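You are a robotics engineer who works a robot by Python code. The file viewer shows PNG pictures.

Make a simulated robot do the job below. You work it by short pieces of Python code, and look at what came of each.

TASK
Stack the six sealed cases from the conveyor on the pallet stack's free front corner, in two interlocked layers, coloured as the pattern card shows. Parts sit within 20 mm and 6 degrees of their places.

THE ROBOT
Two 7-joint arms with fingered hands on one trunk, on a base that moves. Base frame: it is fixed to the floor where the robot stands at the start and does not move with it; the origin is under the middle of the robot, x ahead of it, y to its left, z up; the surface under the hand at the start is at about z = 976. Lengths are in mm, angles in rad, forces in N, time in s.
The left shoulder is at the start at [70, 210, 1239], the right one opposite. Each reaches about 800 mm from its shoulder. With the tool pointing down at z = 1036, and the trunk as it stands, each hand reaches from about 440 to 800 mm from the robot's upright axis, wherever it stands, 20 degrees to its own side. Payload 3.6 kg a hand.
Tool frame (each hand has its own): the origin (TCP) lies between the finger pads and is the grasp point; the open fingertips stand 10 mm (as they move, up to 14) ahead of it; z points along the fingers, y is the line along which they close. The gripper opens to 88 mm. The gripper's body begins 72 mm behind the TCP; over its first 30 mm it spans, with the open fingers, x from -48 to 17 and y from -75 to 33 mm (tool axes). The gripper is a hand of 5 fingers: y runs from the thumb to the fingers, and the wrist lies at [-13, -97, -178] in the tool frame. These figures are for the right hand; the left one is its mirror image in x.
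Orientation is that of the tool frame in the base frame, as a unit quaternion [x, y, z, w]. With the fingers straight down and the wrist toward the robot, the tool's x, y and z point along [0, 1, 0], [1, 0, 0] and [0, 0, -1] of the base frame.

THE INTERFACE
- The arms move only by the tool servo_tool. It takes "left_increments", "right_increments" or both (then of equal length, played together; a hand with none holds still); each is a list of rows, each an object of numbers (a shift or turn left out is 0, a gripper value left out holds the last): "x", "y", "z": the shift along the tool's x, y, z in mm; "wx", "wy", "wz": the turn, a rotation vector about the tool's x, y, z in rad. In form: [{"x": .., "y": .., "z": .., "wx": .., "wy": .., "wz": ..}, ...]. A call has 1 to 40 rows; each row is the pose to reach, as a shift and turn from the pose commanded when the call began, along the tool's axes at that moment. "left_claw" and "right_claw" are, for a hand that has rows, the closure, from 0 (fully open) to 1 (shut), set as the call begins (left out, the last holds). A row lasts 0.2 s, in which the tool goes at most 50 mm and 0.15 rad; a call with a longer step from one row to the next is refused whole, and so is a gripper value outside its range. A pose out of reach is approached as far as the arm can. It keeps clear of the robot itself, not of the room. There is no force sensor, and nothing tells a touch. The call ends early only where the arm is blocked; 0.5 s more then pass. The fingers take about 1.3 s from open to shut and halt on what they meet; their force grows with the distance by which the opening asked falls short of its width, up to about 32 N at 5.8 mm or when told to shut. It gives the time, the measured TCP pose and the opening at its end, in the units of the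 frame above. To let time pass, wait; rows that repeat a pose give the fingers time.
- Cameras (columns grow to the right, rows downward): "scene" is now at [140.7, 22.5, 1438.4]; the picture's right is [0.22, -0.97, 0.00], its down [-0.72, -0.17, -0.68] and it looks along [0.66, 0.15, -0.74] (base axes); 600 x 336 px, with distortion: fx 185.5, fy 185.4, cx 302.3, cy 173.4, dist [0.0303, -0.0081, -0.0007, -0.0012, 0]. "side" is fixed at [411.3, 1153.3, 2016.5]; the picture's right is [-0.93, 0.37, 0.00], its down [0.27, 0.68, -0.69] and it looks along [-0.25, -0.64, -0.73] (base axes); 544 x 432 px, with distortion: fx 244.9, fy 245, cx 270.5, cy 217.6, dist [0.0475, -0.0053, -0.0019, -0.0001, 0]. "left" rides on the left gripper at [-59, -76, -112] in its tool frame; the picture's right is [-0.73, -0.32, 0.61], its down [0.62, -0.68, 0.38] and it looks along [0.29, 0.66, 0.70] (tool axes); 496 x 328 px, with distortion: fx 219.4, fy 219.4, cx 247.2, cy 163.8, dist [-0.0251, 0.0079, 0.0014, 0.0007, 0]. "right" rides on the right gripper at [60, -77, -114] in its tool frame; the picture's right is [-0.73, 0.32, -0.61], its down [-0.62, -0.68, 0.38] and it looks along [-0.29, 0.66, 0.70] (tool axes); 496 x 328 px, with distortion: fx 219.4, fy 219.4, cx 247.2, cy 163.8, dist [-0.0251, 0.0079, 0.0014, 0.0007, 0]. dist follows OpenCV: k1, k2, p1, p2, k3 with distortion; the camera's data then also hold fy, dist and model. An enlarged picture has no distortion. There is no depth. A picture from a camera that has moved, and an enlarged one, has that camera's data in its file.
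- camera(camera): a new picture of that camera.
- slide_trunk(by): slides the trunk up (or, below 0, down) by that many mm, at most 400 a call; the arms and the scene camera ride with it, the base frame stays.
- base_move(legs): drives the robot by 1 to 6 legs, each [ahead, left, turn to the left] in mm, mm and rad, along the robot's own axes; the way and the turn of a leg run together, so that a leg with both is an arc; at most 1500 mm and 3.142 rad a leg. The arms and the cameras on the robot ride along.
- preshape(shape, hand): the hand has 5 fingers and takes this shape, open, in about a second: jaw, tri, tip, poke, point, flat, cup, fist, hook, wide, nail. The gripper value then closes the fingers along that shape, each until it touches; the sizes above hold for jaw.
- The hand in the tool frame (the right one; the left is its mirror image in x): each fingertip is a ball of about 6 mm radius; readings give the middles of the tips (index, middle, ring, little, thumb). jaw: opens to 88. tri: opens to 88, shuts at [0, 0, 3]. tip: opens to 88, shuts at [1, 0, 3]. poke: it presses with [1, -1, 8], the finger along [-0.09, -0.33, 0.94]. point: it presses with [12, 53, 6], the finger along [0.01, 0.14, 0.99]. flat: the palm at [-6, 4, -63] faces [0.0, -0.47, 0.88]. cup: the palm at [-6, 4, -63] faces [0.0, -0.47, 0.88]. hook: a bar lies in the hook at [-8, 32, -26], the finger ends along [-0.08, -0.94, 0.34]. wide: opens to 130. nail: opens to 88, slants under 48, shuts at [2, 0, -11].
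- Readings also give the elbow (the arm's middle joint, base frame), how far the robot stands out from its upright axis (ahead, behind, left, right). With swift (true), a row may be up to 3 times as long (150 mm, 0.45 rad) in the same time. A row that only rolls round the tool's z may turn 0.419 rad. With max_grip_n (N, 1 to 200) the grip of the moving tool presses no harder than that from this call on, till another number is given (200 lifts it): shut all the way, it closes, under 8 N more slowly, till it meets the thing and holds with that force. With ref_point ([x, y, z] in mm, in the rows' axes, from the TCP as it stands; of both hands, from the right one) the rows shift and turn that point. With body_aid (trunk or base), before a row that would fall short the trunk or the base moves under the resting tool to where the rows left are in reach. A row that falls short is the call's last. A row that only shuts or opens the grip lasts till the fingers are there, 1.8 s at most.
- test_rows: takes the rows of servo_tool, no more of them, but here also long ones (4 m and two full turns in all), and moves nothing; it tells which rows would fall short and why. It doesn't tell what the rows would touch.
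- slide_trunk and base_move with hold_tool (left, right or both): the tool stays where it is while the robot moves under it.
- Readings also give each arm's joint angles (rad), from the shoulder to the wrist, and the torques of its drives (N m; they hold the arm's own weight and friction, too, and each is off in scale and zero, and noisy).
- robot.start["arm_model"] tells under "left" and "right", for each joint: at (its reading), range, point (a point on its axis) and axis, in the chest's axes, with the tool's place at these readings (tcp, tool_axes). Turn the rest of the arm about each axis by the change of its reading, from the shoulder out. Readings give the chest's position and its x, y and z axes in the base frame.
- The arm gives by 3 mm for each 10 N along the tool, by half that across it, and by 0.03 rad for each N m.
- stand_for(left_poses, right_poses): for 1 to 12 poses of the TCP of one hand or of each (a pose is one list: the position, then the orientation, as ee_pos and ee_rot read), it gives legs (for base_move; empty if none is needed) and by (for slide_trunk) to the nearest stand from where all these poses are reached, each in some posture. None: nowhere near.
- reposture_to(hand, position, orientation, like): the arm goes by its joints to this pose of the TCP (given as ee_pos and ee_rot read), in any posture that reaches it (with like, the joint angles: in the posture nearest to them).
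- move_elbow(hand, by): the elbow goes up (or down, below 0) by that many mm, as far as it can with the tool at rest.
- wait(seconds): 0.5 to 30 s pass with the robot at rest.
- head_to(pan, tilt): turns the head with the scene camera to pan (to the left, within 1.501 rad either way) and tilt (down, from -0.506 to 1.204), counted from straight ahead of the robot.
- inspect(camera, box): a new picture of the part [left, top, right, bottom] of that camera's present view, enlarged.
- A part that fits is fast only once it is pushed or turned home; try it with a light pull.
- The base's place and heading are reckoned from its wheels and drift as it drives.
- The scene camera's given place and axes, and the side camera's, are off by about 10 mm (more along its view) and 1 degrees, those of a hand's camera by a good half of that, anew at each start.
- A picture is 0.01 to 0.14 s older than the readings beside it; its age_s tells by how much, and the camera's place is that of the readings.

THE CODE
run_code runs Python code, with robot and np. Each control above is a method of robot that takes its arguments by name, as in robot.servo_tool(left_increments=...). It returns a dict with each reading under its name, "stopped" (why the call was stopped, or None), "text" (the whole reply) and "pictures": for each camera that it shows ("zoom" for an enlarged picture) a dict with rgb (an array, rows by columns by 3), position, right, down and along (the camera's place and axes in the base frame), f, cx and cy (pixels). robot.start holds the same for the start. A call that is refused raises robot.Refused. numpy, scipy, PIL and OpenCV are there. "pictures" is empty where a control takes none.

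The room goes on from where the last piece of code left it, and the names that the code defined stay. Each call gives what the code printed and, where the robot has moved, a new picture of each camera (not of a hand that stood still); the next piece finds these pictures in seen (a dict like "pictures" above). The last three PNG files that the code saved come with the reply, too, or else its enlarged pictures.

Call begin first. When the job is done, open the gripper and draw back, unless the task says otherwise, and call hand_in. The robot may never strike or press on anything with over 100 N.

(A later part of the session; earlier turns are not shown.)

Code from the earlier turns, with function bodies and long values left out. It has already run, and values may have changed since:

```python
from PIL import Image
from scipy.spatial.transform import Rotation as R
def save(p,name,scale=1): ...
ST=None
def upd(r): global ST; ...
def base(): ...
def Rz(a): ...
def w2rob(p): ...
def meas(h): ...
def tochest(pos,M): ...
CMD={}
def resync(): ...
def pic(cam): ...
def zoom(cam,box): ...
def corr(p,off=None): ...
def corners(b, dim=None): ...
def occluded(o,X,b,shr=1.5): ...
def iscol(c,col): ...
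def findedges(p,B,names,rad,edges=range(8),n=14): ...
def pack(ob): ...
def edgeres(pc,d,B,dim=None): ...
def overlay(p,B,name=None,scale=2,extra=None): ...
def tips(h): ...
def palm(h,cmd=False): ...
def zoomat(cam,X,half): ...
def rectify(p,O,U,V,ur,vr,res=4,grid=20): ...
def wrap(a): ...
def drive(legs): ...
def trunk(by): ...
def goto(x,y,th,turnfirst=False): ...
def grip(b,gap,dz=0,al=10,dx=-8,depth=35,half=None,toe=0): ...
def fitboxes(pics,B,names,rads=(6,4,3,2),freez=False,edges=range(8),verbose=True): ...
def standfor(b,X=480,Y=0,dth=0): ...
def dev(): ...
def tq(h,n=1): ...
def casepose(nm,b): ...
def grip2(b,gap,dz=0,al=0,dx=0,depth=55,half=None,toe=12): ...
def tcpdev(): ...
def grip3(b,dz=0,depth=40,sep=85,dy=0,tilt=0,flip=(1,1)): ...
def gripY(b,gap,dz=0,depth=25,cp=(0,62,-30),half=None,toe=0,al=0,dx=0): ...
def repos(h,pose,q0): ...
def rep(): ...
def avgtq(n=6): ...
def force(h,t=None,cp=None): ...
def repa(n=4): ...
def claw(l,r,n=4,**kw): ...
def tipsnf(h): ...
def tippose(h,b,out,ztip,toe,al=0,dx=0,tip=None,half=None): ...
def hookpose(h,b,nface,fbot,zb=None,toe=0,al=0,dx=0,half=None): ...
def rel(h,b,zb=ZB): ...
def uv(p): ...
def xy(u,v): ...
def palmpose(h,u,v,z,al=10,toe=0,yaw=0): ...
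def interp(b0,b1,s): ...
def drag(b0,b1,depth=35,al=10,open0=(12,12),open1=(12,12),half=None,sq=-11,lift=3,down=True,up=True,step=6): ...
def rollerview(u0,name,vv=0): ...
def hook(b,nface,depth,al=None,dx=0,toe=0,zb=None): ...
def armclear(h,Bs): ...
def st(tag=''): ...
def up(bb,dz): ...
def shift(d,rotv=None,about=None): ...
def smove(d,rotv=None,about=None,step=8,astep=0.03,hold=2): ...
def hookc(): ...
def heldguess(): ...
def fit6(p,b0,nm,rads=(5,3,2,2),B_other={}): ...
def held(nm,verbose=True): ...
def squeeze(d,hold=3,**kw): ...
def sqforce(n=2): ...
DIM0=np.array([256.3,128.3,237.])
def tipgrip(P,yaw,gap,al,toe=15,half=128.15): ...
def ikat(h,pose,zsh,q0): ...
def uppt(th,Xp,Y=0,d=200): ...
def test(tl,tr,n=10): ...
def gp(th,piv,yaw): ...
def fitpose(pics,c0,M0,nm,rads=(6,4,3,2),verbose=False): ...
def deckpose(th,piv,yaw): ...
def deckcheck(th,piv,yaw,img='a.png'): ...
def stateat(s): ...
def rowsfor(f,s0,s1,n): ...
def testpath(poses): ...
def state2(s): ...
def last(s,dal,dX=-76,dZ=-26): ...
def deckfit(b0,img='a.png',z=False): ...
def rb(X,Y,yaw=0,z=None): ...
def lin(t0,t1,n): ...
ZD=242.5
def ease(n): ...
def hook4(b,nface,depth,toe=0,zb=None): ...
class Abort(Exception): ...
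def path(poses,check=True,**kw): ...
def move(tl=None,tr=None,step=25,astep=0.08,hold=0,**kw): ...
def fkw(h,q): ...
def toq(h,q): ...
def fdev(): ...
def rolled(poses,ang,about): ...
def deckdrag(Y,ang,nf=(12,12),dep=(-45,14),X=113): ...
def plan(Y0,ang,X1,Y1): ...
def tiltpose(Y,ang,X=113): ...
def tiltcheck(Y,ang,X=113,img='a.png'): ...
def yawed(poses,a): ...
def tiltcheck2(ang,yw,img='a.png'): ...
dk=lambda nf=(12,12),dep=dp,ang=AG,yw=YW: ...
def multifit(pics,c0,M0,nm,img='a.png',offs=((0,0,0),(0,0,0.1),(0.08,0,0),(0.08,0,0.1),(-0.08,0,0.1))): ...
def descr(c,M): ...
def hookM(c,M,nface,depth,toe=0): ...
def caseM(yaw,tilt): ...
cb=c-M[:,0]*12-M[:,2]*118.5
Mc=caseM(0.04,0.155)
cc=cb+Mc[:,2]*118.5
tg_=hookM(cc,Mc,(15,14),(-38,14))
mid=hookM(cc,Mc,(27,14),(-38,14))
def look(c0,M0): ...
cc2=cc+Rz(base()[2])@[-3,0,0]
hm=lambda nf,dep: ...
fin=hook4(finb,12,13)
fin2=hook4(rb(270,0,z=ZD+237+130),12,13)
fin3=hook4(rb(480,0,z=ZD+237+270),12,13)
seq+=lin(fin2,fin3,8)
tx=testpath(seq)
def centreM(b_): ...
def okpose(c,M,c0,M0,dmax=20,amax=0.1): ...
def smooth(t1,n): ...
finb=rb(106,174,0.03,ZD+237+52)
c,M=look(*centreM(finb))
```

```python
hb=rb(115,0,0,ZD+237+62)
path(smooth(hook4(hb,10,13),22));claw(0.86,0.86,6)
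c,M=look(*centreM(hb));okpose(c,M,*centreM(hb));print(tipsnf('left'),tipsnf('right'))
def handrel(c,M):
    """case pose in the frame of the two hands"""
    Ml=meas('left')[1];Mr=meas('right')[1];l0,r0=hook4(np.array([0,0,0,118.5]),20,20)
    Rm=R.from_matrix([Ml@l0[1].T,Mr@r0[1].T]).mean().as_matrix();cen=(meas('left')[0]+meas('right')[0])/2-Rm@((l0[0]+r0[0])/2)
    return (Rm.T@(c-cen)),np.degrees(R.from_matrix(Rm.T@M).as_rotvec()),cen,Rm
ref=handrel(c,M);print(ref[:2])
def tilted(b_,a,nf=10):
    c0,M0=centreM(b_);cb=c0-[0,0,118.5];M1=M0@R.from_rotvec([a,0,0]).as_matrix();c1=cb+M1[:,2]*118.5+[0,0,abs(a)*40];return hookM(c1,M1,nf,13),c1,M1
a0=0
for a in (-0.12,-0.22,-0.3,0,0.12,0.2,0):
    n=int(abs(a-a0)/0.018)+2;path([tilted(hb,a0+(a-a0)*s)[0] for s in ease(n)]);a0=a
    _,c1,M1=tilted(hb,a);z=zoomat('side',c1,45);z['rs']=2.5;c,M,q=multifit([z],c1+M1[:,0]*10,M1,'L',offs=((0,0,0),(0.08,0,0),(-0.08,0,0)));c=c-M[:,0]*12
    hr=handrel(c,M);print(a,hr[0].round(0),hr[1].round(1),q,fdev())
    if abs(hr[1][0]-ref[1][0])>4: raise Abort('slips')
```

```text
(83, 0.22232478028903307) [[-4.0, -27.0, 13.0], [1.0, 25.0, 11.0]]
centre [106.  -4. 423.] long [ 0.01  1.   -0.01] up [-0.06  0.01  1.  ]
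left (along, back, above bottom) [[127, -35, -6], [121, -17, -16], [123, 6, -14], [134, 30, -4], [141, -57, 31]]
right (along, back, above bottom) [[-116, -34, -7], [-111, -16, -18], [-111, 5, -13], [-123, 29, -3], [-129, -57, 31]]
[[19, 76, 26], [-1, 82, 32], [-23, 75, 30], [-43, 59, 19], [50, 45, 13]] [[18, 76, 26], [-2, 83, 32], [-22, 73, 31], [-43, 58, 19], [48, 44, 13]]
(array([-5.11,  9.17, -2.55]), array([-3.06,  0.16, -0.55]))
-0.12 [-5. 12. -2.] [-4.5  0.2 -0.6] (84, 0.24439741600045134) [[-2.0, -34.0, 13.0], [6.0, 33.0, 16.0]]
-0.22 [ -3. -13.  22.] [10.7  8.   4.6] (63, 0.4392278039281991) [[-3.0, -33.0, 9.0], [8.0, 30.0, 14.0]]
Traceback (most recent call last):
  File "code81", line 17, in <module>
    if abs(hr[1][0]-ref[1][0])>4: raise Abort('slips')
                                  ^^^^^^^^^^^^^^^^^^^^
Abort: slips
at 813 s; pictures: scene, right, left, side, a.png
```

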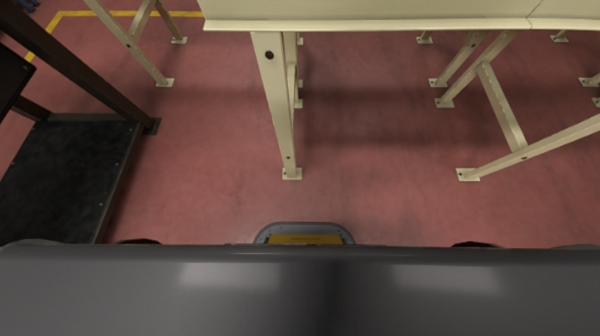

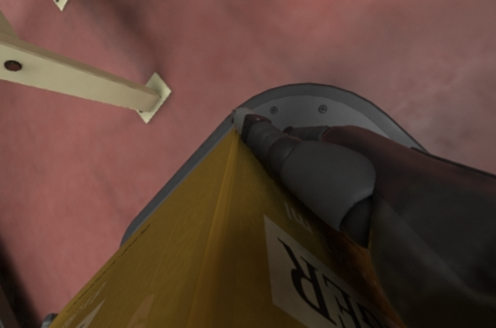

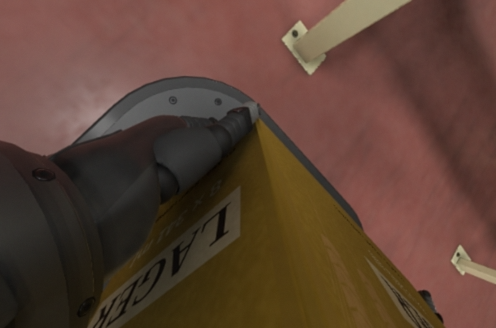

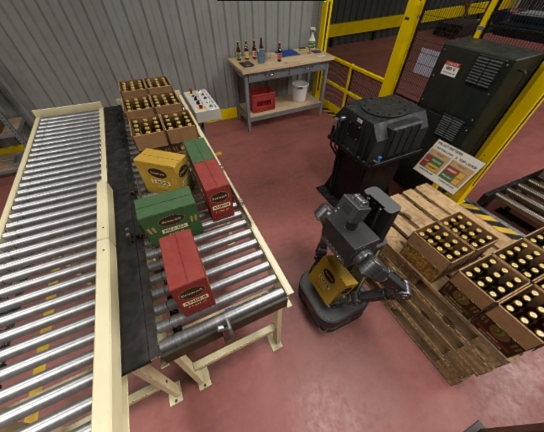

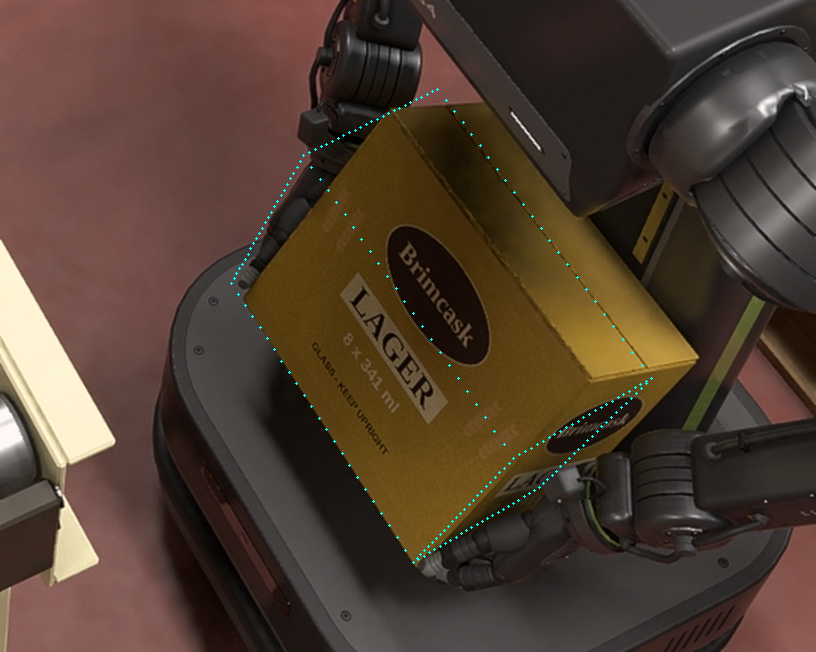

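```python
import inspect as _i
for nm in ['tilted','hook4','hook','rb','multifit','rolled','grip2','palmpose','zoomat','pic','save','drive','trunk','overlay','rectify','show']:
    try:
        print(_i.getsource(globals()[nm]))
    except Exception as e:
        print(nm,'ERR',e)
for c_ in ('scene','side','left','right'):
    pc=pic(c_)
    Image.fromarray(pc['rgb']).resize((pc['rgb'].shape[1]*2,pc['rgb'].shape[0]*2)).save(f'/tmp/v_{c_}.png') if c_!='right' else None
print(ST['text'])
```

```text
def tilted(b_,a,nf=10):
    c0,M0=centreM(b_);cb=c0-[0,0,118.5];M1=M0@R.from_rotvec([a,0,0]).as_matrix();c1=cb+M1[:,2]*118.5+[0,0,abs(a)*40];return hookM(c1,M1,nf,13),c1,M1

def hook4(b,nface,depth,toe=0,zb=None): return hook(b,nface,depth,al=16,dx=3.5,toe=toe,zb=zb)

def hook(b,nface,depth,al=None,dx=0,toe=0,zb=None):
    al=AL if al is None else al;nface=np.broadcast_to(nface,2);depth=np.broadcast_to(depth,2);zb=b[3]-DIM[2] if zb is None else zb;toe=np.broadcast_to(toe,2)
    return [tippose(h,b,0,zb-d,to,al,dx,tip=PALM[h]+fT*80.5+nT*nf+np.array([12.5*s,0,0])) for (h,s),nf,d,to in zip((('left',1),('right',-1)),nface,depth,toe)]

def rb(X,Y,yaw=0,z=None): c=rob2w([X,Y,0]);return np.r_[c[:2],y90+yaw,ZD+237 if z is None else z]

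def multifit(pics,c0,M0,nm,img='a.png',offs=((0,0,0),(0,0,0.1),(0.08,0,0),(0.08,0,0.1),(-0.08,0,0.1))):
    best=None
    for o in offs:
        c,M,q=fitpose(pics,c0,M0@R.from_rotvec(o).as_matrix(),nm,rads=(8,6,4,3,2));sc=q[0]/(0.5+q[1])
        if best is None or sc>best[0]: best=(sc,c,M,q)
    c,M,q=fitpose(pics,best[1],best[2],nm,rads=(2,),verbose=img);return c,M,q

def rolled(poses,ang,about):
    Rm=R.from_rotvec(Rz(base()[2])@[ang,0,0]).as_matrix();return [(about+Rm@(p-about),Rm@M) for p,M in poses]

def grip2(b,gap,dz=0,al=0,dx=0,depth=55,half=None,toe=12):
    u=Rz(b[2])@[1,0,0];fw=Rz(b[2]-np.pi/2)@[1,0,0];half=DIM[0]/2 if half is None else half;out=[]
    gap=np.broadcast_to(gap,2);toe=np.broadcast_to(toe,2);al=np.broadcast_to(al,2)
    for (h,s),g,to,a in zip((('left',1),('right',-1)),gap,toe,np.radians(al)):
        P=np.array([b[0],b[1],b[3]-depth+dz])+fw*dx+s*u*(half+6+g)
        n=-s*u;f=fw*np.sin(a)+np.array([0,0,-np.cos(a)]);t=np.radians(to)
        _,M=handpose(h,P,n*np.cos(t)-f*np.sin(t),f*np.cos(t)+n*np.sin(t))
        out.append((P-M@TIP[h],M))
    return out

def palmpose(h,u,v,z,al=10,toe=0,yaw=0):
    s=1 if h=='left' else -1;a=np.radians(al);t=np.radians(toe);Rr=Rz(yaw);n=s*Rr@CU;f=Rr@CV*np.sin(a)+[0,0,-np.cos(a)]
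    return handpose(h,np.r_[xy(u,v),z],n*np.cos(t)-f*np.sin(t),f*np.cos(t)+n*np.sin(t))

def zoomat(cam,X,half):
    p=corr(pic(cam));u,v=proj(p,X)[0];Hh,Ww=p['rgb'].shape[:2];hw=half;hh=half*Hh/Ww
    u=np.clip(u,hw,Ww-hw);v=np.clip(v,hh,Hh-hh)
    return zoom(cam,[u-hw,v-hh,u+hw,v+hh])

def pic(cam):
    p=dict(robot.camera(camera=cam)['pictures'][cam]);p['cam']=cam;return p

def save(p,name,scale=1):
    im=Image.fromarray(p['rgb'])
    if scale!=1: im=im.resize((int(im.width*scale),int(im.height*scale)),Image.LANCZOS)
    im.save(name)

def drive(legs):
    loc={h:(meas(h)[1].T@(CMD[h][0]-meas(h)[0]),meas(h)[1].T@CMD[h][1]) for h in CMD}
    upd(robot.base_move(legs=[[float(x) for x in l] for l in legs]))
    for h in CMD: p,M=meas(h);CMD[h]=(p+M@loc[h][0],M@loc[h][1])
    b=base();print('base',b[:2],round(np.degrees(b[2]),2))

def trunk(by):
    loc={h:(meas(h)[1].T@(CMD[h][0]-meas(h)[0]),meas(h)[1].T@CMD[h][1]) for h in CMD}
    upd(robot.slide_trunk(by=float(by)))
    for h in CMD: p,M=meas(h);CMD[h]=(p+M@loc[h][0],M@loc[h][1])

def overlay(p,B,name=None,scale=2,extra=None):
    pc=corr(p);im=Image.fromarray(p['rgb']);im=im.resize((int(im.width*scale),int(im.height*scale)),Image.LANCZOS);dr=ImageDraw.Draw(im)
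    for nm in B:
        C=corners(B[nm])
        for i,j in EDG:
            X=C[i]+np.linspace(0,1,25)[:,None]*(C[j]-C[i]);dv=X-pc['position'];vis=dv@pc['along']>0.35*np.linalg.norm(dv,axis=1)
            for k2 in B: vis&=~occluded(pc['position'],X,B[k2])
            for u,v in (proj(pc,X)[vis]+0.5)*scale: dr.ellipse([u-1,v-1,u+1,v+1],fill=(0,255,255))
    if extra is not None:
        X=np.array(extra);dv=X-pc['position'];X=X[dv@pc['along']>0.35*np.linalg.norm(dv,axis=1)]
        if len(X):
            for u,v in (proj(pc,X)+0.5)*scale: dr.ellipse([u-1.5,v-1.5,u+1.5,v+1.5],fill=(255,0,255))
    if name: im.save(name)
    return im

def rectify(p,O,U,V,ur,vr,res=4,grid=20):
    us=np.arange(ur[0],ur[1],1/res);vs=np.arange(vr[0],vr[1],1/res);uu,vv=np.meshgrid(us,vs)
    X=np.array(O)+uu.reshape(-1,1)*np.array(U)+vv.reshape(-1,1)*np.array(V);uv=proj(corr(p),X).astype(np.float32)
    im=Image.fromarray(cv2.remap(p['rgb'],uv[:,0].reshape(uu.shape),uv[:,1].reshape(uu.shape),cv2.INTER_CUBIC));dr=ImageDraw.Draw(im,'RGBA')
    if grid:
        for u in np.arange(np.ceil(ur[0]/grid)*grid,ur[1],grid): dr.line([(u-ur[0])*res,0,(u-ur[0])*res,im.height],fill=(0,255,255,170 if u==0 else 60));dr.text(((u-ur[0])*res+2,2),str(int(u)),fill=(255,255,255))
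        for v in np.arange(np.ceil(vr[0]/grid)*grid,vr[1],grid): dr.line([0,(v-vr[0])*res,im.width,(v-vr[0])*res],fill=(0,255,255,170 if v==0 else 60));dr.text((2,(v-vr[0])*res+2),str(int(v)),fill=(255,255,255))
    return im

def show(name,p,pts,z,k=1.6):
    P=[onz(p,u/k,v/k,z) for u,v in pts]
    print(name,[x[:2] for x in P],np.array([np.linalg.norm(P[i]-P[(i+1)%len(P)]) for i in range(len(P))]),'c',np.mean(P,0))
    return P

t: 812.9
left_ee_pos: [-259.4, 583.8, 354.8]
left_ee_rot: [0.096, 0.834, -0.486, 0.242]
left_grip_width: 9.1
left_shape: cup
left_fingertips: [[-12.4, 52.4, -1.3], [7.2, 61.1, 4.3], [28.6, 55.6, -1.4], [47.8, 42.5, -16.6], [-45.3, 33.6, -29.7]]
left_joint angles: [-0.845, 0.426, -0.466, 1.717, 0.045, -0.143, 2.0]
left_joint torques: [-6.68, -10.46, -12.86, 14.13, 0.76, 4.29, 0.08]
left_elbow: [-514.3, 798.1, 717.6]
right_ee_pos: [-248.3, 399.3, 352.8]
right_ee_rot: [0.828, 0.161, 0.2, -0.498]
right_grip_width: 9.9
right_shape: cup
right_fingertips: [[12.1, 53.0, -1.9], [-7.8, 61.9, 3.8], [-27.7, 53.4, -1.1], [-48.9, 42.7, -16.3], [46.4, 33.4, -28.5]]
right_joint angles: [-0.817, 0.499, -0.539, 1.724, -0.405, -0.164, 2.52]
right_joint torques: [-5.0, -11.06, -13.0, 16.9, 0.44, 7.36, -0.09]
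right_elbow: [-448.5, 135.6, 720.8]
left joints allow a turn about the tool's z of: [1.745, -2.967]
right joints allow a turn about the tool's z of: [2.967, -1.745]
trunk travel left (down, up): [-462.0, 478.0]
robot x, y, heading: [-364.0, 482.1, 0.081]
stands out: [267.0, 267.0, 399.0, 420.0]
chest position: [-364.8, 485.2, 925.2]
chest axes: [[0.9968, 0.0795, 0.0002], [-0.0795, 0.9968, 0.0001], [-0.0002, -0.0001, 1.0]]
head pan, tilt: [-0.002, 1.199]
at 813 s; pictures: v_scene.png, v_side.png, v_left.png
```

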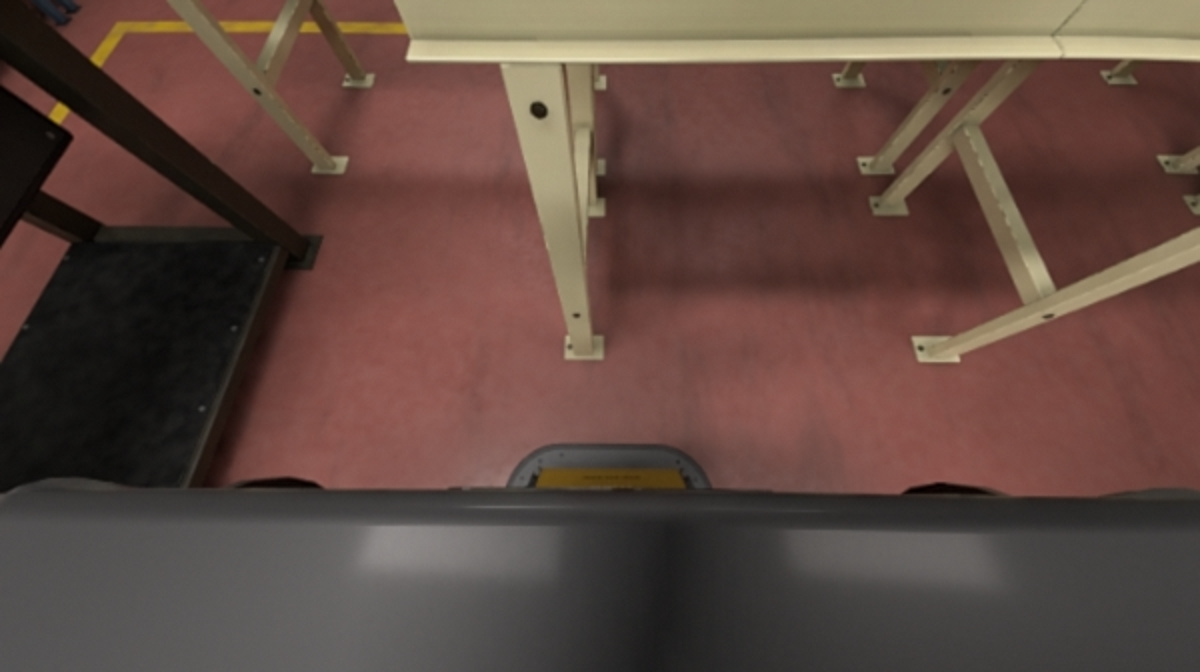

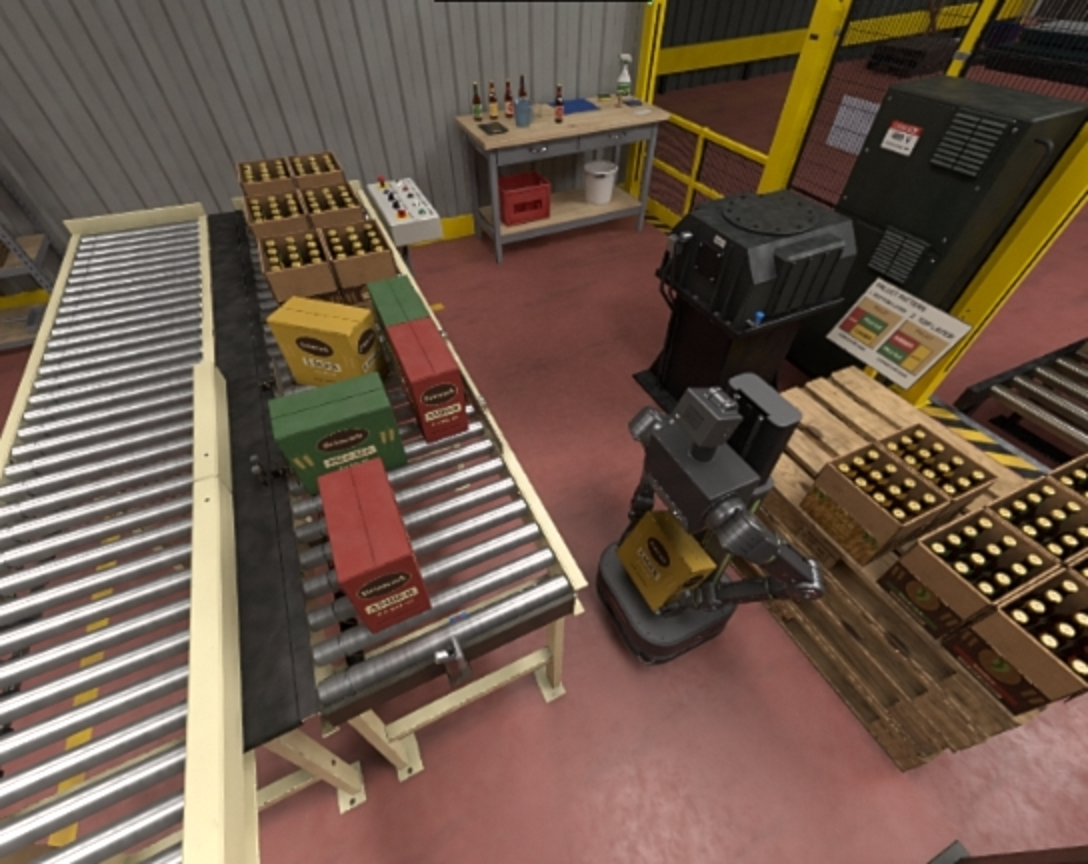

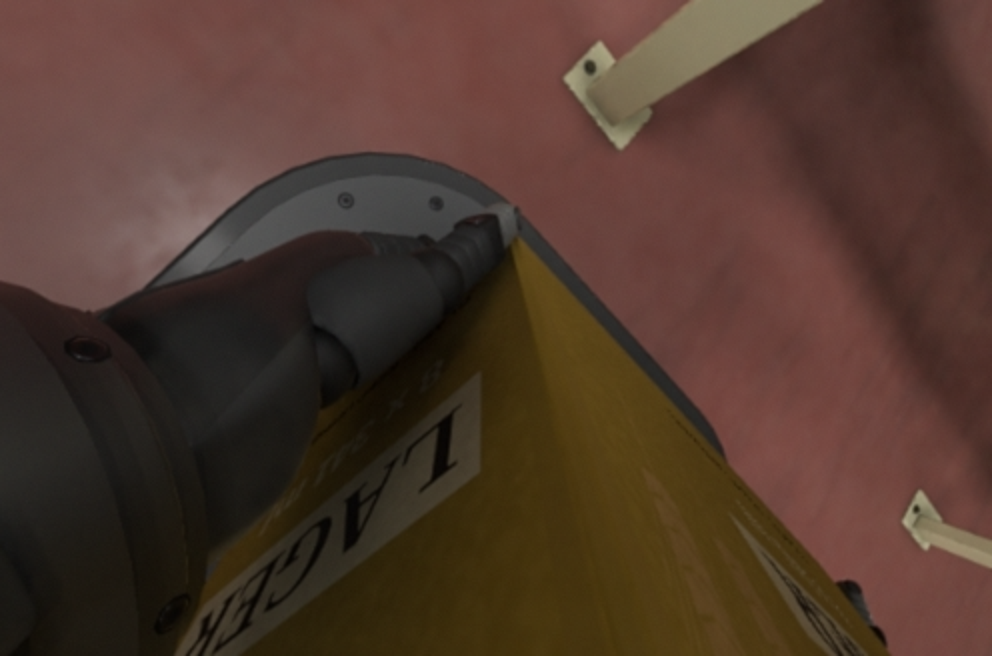

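```python
ps,c1,M1=tilted(hb,-0.22)
z=zoomat('side',c1,45);z['rs']=2.5
save(z,'z.png',1.5)
c0,M0=centreM(hb)
best=[]
for a in (-0.45,-0.6,-0.75,-0.9):
    cb=c0-[0,0,118.5];Mx=M0@R.from_rotvec([a,0,0]).as_matrix()
    for dzz in (0,20):
        cx=cb+Mx[:,2]*118.5+[0,0,dzz]+M0[:,0]*12
        try:
            c,M,q=fitpose([z],cx,Mx,'L',rads=(10,8,6,4,3,2))
            print(a,dzz,q,w2rob(c).round(0),(Rz(-base()[2])@M)[:,2].round(3));best.append((q[0]/(0.5+q[1]),c,M))
        except Exception as e: print(a,dzz,e)
best.sort(key=lambda t:-t[0]);c,M,q=fitpose([z],best[0][1],best[0][2],'L',rads=(2,),verbose='a.png');c=c-M[:,0]*12;descr(c,M);print(fdev())
```

```text
-0.45 0 (82, 0.3198867354287609) [ 50.   7. 415.] [-0.47  0.01  0.88]
-0.45 20 (82, 0.32113183136503004) [ 50.   7. 415.] [-0.47  0.01  0.88]
-0.6 0 (82, 0.32006372006130135) [ 50.   7. 415.] [-0.47  0.01  0.88]
-0.6 20 (82, 0.3208595563270407) [ 50.   7. 415.] [-0.47  0.01  0.88]
-0.75 0 (68, 0.3611618121638005) [ 41.  -3. 406.] [-0.71  0.09  0.69]
-0.75 20 (94, 0.7036988704935293) [ 41.  -2. 405.] [-0.72  0.09  0.69]
-0.9 0 (64, 0.551885881635442) [ 99.  63. 526.] [-0.86 -0.02  0.51]
-0.9 20 (62, 0.4169795575535435) [100.  68. 528.] [-0.86 -0.02  0.5 ]
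centre [ 50.  -5. 416.] long [ 0.01  1.   -0.01] up [-0.47  0.01  0.88]
left (along, back, above bottom) [[126, -40, -8], [126, -21, -19], [128, 1, -12], [135, 21, 7], [142, -72, 24]]
right (along, back, above bottom) [[-112, -36, -11], [-111, -16, -22], [-111, 4, -13], [-120, 26, 3], [-126, -69, 20]]
[[-3.0, -33.0, 9.0], [8.0, 30.0, 14.0]]
at 813 s; pictures: z.png, a.png
```

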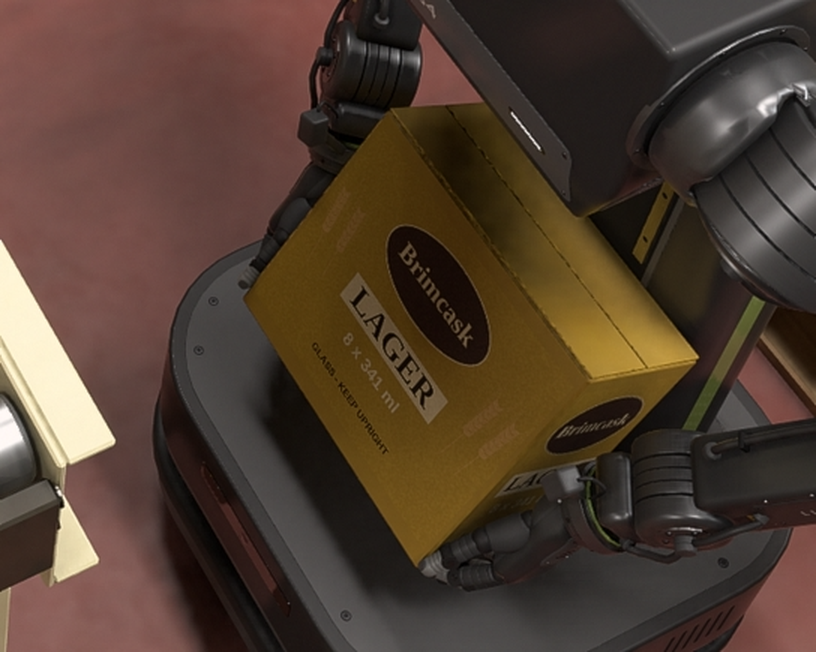

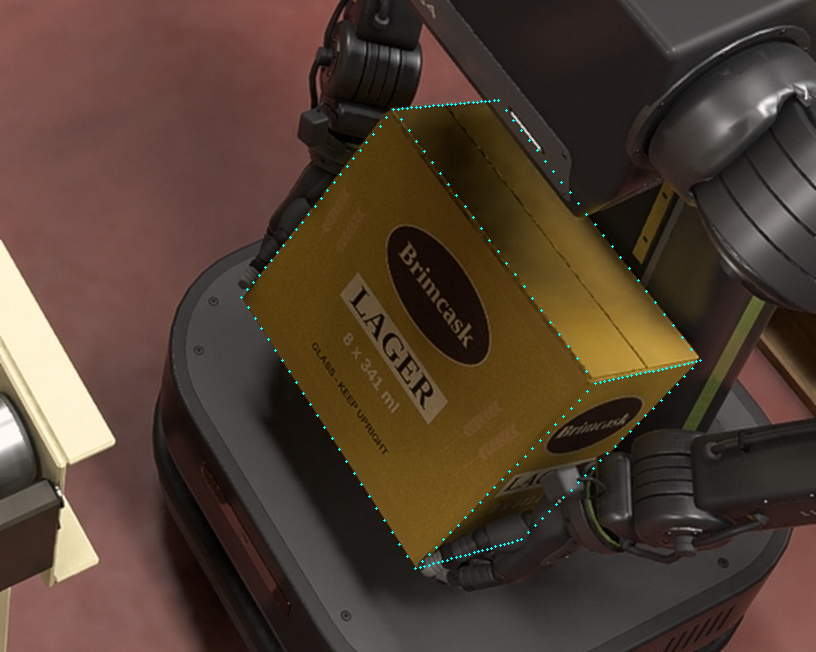

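```python
cL,ML=c.copy(),M.copy()
for dzz in (-25,-30,-35,-40,-45):
    d=Rz(base()[2])@[18,0,dzz];t=[(CMD[h][0]+d,CMD[h][1]) for h in ('left','right')]
    print(dzz,testpath(lin([CMD['left'],CMD['right']],t,6)))
for h in ('left','right'): print(np.array([w2rob(p) for p in tips(h)]).round(0))
```

```text
-25 every row is in reach
-30 every row is in reach
-35 every row is in reach
-40 every row is in reach
-45 every row is in reach
[[146. 119. 321.]
 [134. 118. 303.]
 [112. 120. 299.]
 [ 86. 127. 305.]
 [159. 135. 364.]]
[[ 141. -119.  319.]
 [ 129. -119.  300.]
 [ 107. -119.  299.]
 [  80. -127.  303.]
 [ 156. -133.  362.]]
at 813 s; pictures: scene, side
```

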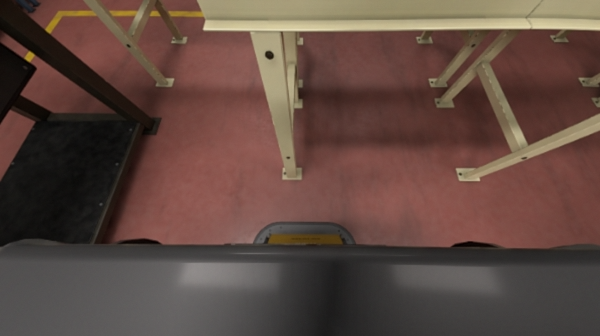

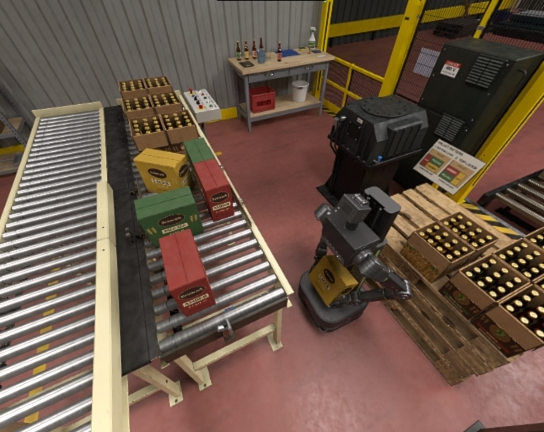

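```python
def look2(c0,M0,offs=((0,0,0),(0.08,0,0),(-0.08,0,0),(-0.16,0,0),(0.16,0,0)),bias=8):
    z=zoomat('side',c0,45);z['rs']=2.5;c,M,q=multifit([z],c0+M0[:,0]*bias,M0,'L',offs=offs);c=c-M[:,0]*bias
    C=np.array([w2rob(c+M@(np.array([0,sy*64,sz*118.5]))) for sy in(-1,1) for sz in (-1,1)])
    print(q,fdev(),'tilt',np.degrees(np.arcsin((Rz(-base()[2])@M)[0,2])).round(1),'edges',C[:,[0,2]].round(0).tolist());descr(c,M);return c,M
d=Rz(base()[2])@[10,0,-30];t=[(CMD[h][0]+d,CMD[h][1]) for h in ('left','right')]
path(smooth(t,12))
cL,ML=look2(cL+d*[0.5,0.5,1],ML)
```

```text
(88, 0.30688339597981884) [[-5.0, -30.0, 10.0], [5.0, 29.0, 13.0]] tilt -30.7 edges [[169.0, 312.0], [48.0, 516.0], [59.0, 247.0], [-62.0, 451.0]]
centre [ 54.  -2. 382.] long [ 0.01  1.   -0.01] up [-0.51  0.01  0.86]
left (along, back, above bottom) [[122, -42, -12], [120, -23, -21], [123, -1, -13], [130, 17, 5], [138, -73, 15]]
right (along, back, above bottom) [[-115, -41, -13], [-114, -18, -23], [-115, 1, -13], [-125, 22, 3], [-131, -70, 16]]
at 817 s; pictures: scene, right, left, side, a.png
```

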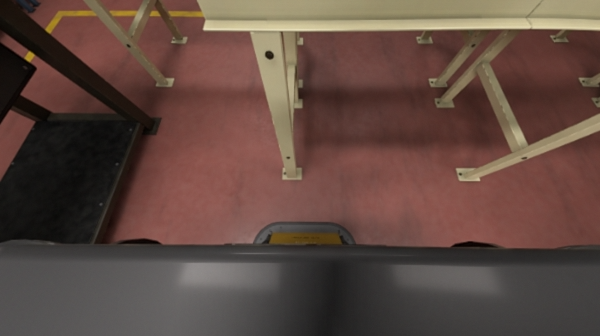

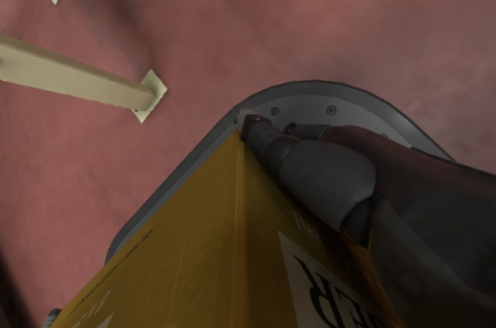

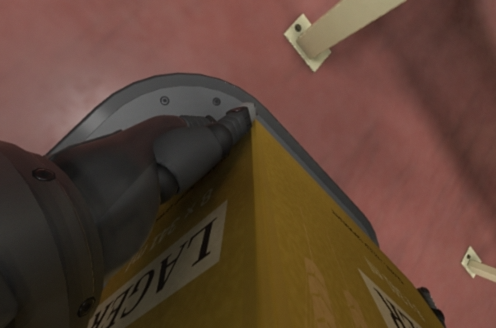

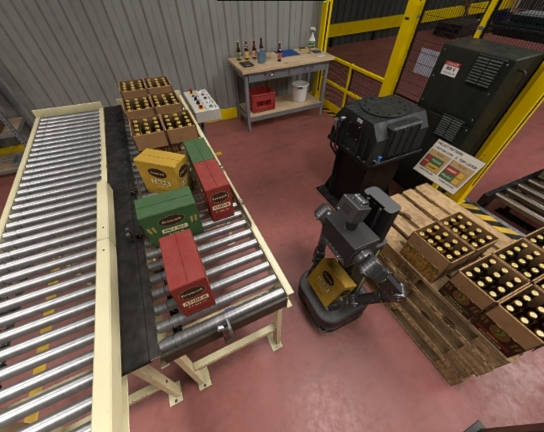

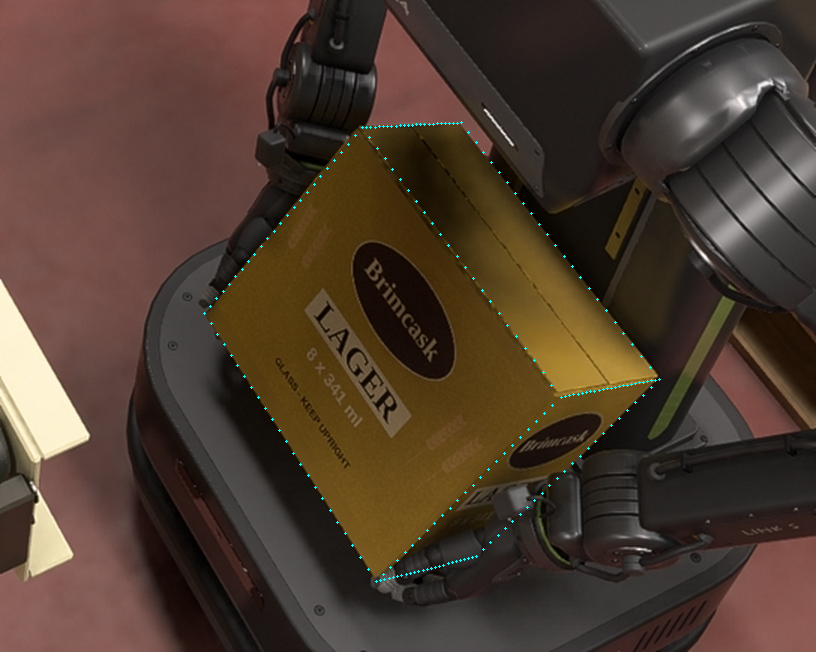

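```python
d=Rz(base()[2])@[9,0,-3];t=[(CMD[h][0]+d,CMD[h][1]) for h in ('left','right')]
path(smooth(t,5));print(fdev())
d=Rz(base()[2])@[0,0,-9];t=[(CMD[h][0]+d,CMD[h][1]) for h in ('left','right')]
path(smooth(t,6))
cL,ML=look2(cL+[0,0,-4],ML)
for h in ('left','right'): print(np.array([w2rob(p) for p in tips(h)]).round(0).tolist())
```

```text
[[-2.0, -28.0, 13.0], [-4.0, 24.0, 10.0]]
(84, 0.35999775395950206) [[-7.0, -31.0, 10.0], [2.0, 29.0, 7.0]] tilt -32.9 edges [[174.0, 307.0], [46.0, 506.0], [67.0, 237.0], [-62.0, 436.0]]
centre [ 56.  -0. 371.] long [ 0.01  1.   -0.02] up [-0.54  0.02  0.84]
left (along, back, above bottom) [[123, -42, -17], [121, -22, -25], [124, -2, -17], [128, 18, 4], [140, -73, 10]]
right (along, back, above bottom) [[-115, -42, -20], [-115, -19, -28], [-115, 0, -17], [-121, 20, 2], [-130, -74, 9]]
[[167.0, 120.0, 278.0], [155.0, 118.0, 260.0], [132.0, 120.0, 256.0], [105.0, 125.0, 263.0], [178.0, 138.0, 317.0]]
[[165.0, -119.0, 281.0], [151.0, -118.0, 261.0], [129.0, -119.0, 260.0], [102.0, -124.0, 265.0], [177.0, -132.0, 322.0]]
at 821 s; pictures: scene, right, left, side, a.png
```

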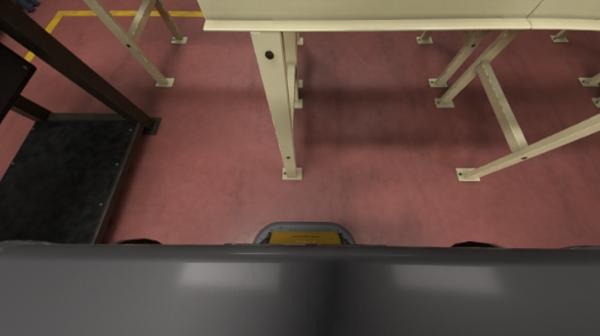

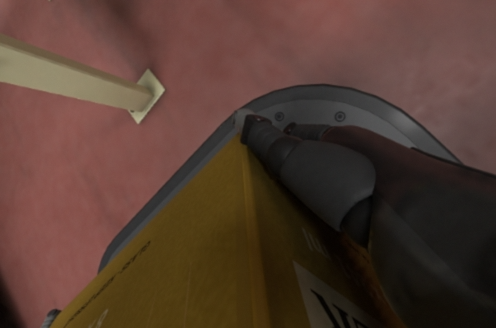

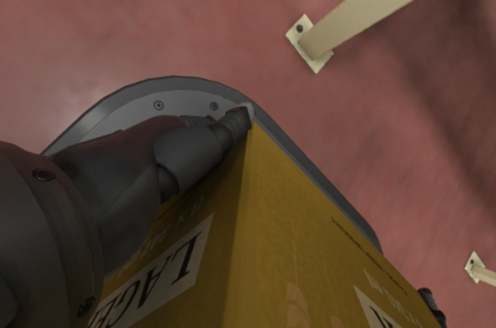

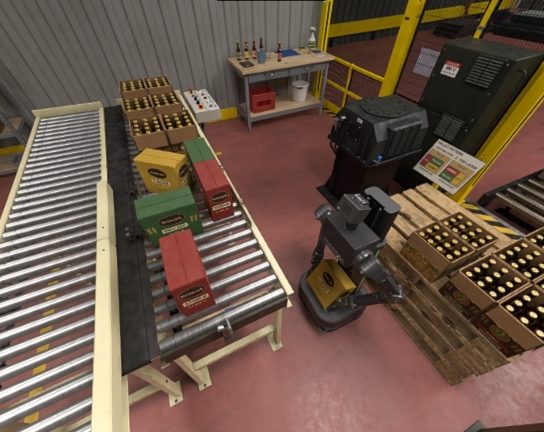

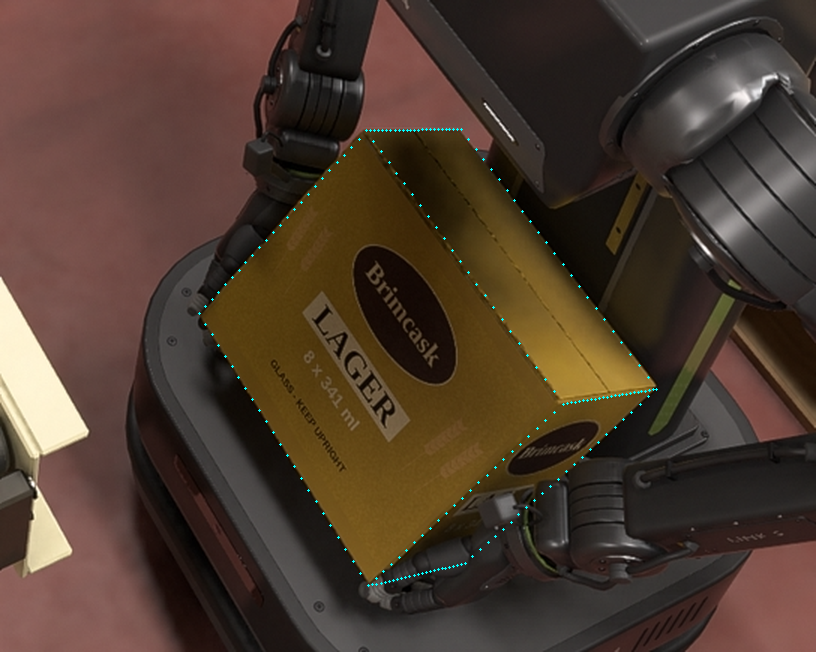

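```python
def outw(d,dz=0,dx=0):
    Rb=Rz(base()[2]);return [(CMD[h][0]+Rb@[dx,s*d,dz],CMD[h][1]) for h,s in (('left',1),('right',-1))]
path(smooth(outw(13),12));print(fdev())
cL,ML=look2(cL,ML,offs=((0,0,0),(0.08,0,0),(-0.08,0,0)))
path(smooth(outw(25,8),8));print(fdev())
cL,ML=look2(cL,ML,offs=((0,0,0),(0.08,0,0),(-0.08,0,0)))
```

```text
[[-6.0, -6.0, 10.0], [-4.0, 6.0, 7.0]]
(86, 0.28868438690134823) [[-6.0, -6.0, 10.0], [-4.0, 6.0, 7.0]] tilt -32.9 edges [[174.0, 307.0], [45.0, 506.0], [67.0, 237.0], [-62.0, 436.0]]
centre [ 56.   0. 372.] long [ 0.01  1.   -0.02] up [-0.54  0.02  0.84]
left (along, back, above bottom) [[125, -42, -18], [123, -22, -26], [126, -1, -17], [130, 17, 5], [139, -76, 10]]
right (along, back, above bottom) [[-120, -43, -22], [-118, -21, -31], [-119, -1, -20], [-125, 18, 0], [-135, -75, 6]]
[[-3.0, -1.0, 1.0], [5.0, 0.0, -3.0]]
(102, 0.32122155179116674) [[-3.0, -1.0, 1.0], [5.0, 0.0, -3.0]] tilt -26.1 edges [[166.0, 297.0], [62.0, 510.0], [51.0, 241.0], [-53.0, 454.0]]
centre [ 57.   2. 375.] long [ 0.01  1.   -0.01] up [-0.44  0.02  0.9 ]
left (along, back, above bottom) [[146, -58, -5], [144, -39, -15], [146, -17, -8], [152, 3, 10], [160, -90, 27]]
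right (along, back, above bottom) [[-146, -59, -6], [-145, -37, -17], [-145, -17, -8], [-151, 3, 8], [-161, -88, 25]]
at 828 s; pictures: scene, right, left, side, a.png
```

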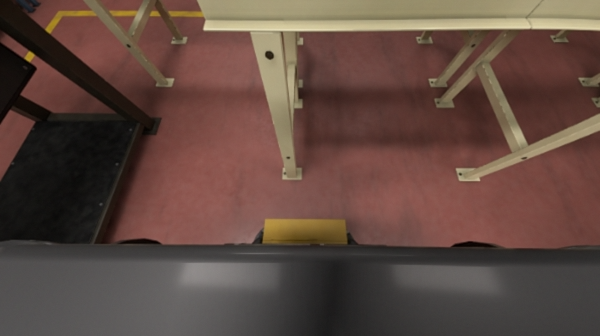

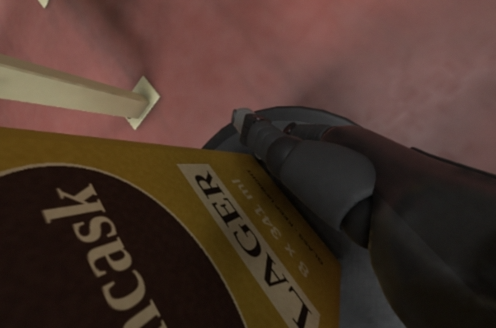

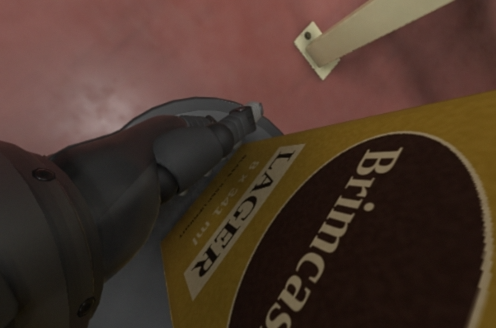

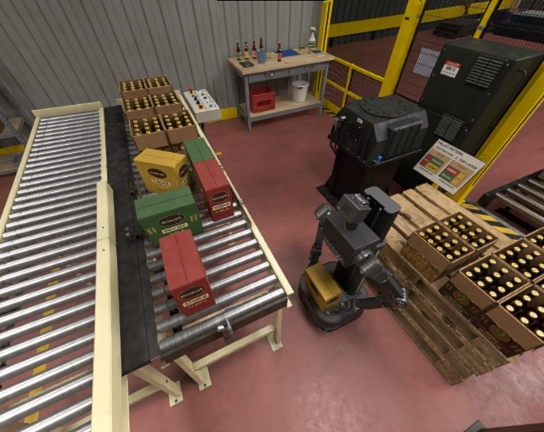

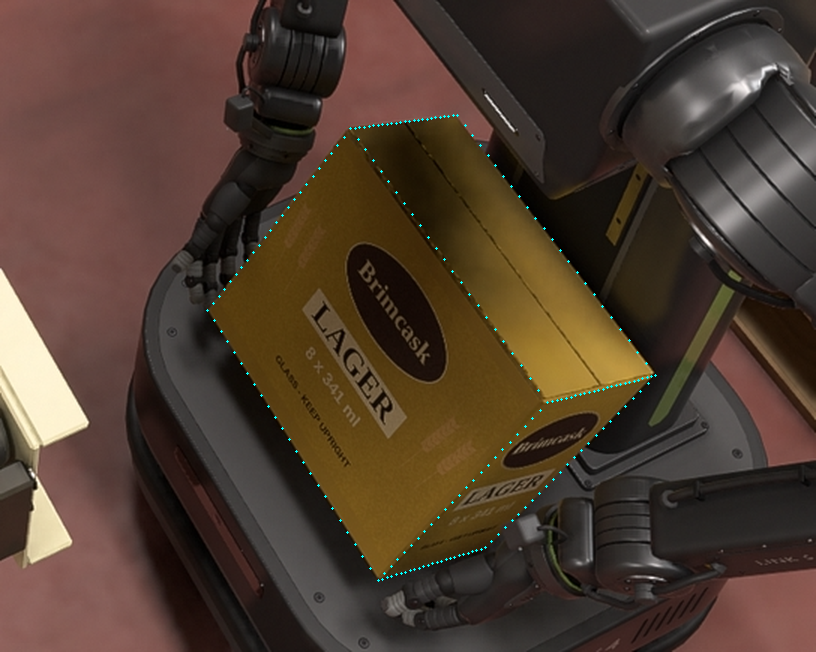

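```python
upd(robot.wait(seconds=1))
c0,M0=centreM(rb(118,0))
cL,ML=look2(c0,M0,offs=((0,0,0),(0.08,0,0),(0,0,0.08),(0,0,-0.08)))
resync()
path(smooth(outw(70,130),10))
print(ST['left_joint angles'],ST['right_joint angles'])
for h in ('left','right'):
    upd(robot.preshape(shape='wide',hand=h));print(ST[h+'_fingertips'],ST[h+'_grip_width'])
resync()
z=zoomat('side',CMD['left'][0],20);save(z,'z.png',1.3)
```

```text
(85, 0.21330519582888127) [[-3.0, -1.0, 2.0], [5.0, 0.0, -3.0]] tilt 0.0 edges [[181.0, 245.0], [181.0, 482.0], [53.0, 245.0], [53.0, 482.0]]
centre [117.   3. 364.] long [ 0.01  1.   -0.01] up [0.   0.01 1.  ]
left (along, back, above bottom) [[145, -46, 44], [142, -33, 27], [145, -11, 23], [150, 15, 31], [159, -61, 86]]
right (along, back, above bottom) [[-147, -47, 44], [-146, -32, 25], [-147, -10, 24], [-152, 16, 30], [-163, -59, 85]]
[-1.121, 0.838, -0.236, 2.121, 0.187, -0.204, 2.183] [-1.105, 0.935, -0.3, 2.121, -0.26, -0.194, 2.691]
[[-5.1, 70.0, -12.1], [9.1, 68.5, -9.9], [22.8, 70.1, -12.0], [39.5, 62.0, -27.6], [-3.8, -68.3, -10.1]] 108.0
[[5.5, 70.7, -11.8], [-9.3, 69.5, -9.7], [-24.0, 70.1, -11.5], [-40.6, 61.9, -27.8], [3.9, -67.6, -10.2]] 108.0
at 835 s; pictures: scene, right, left, side, a.png, z.png
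```

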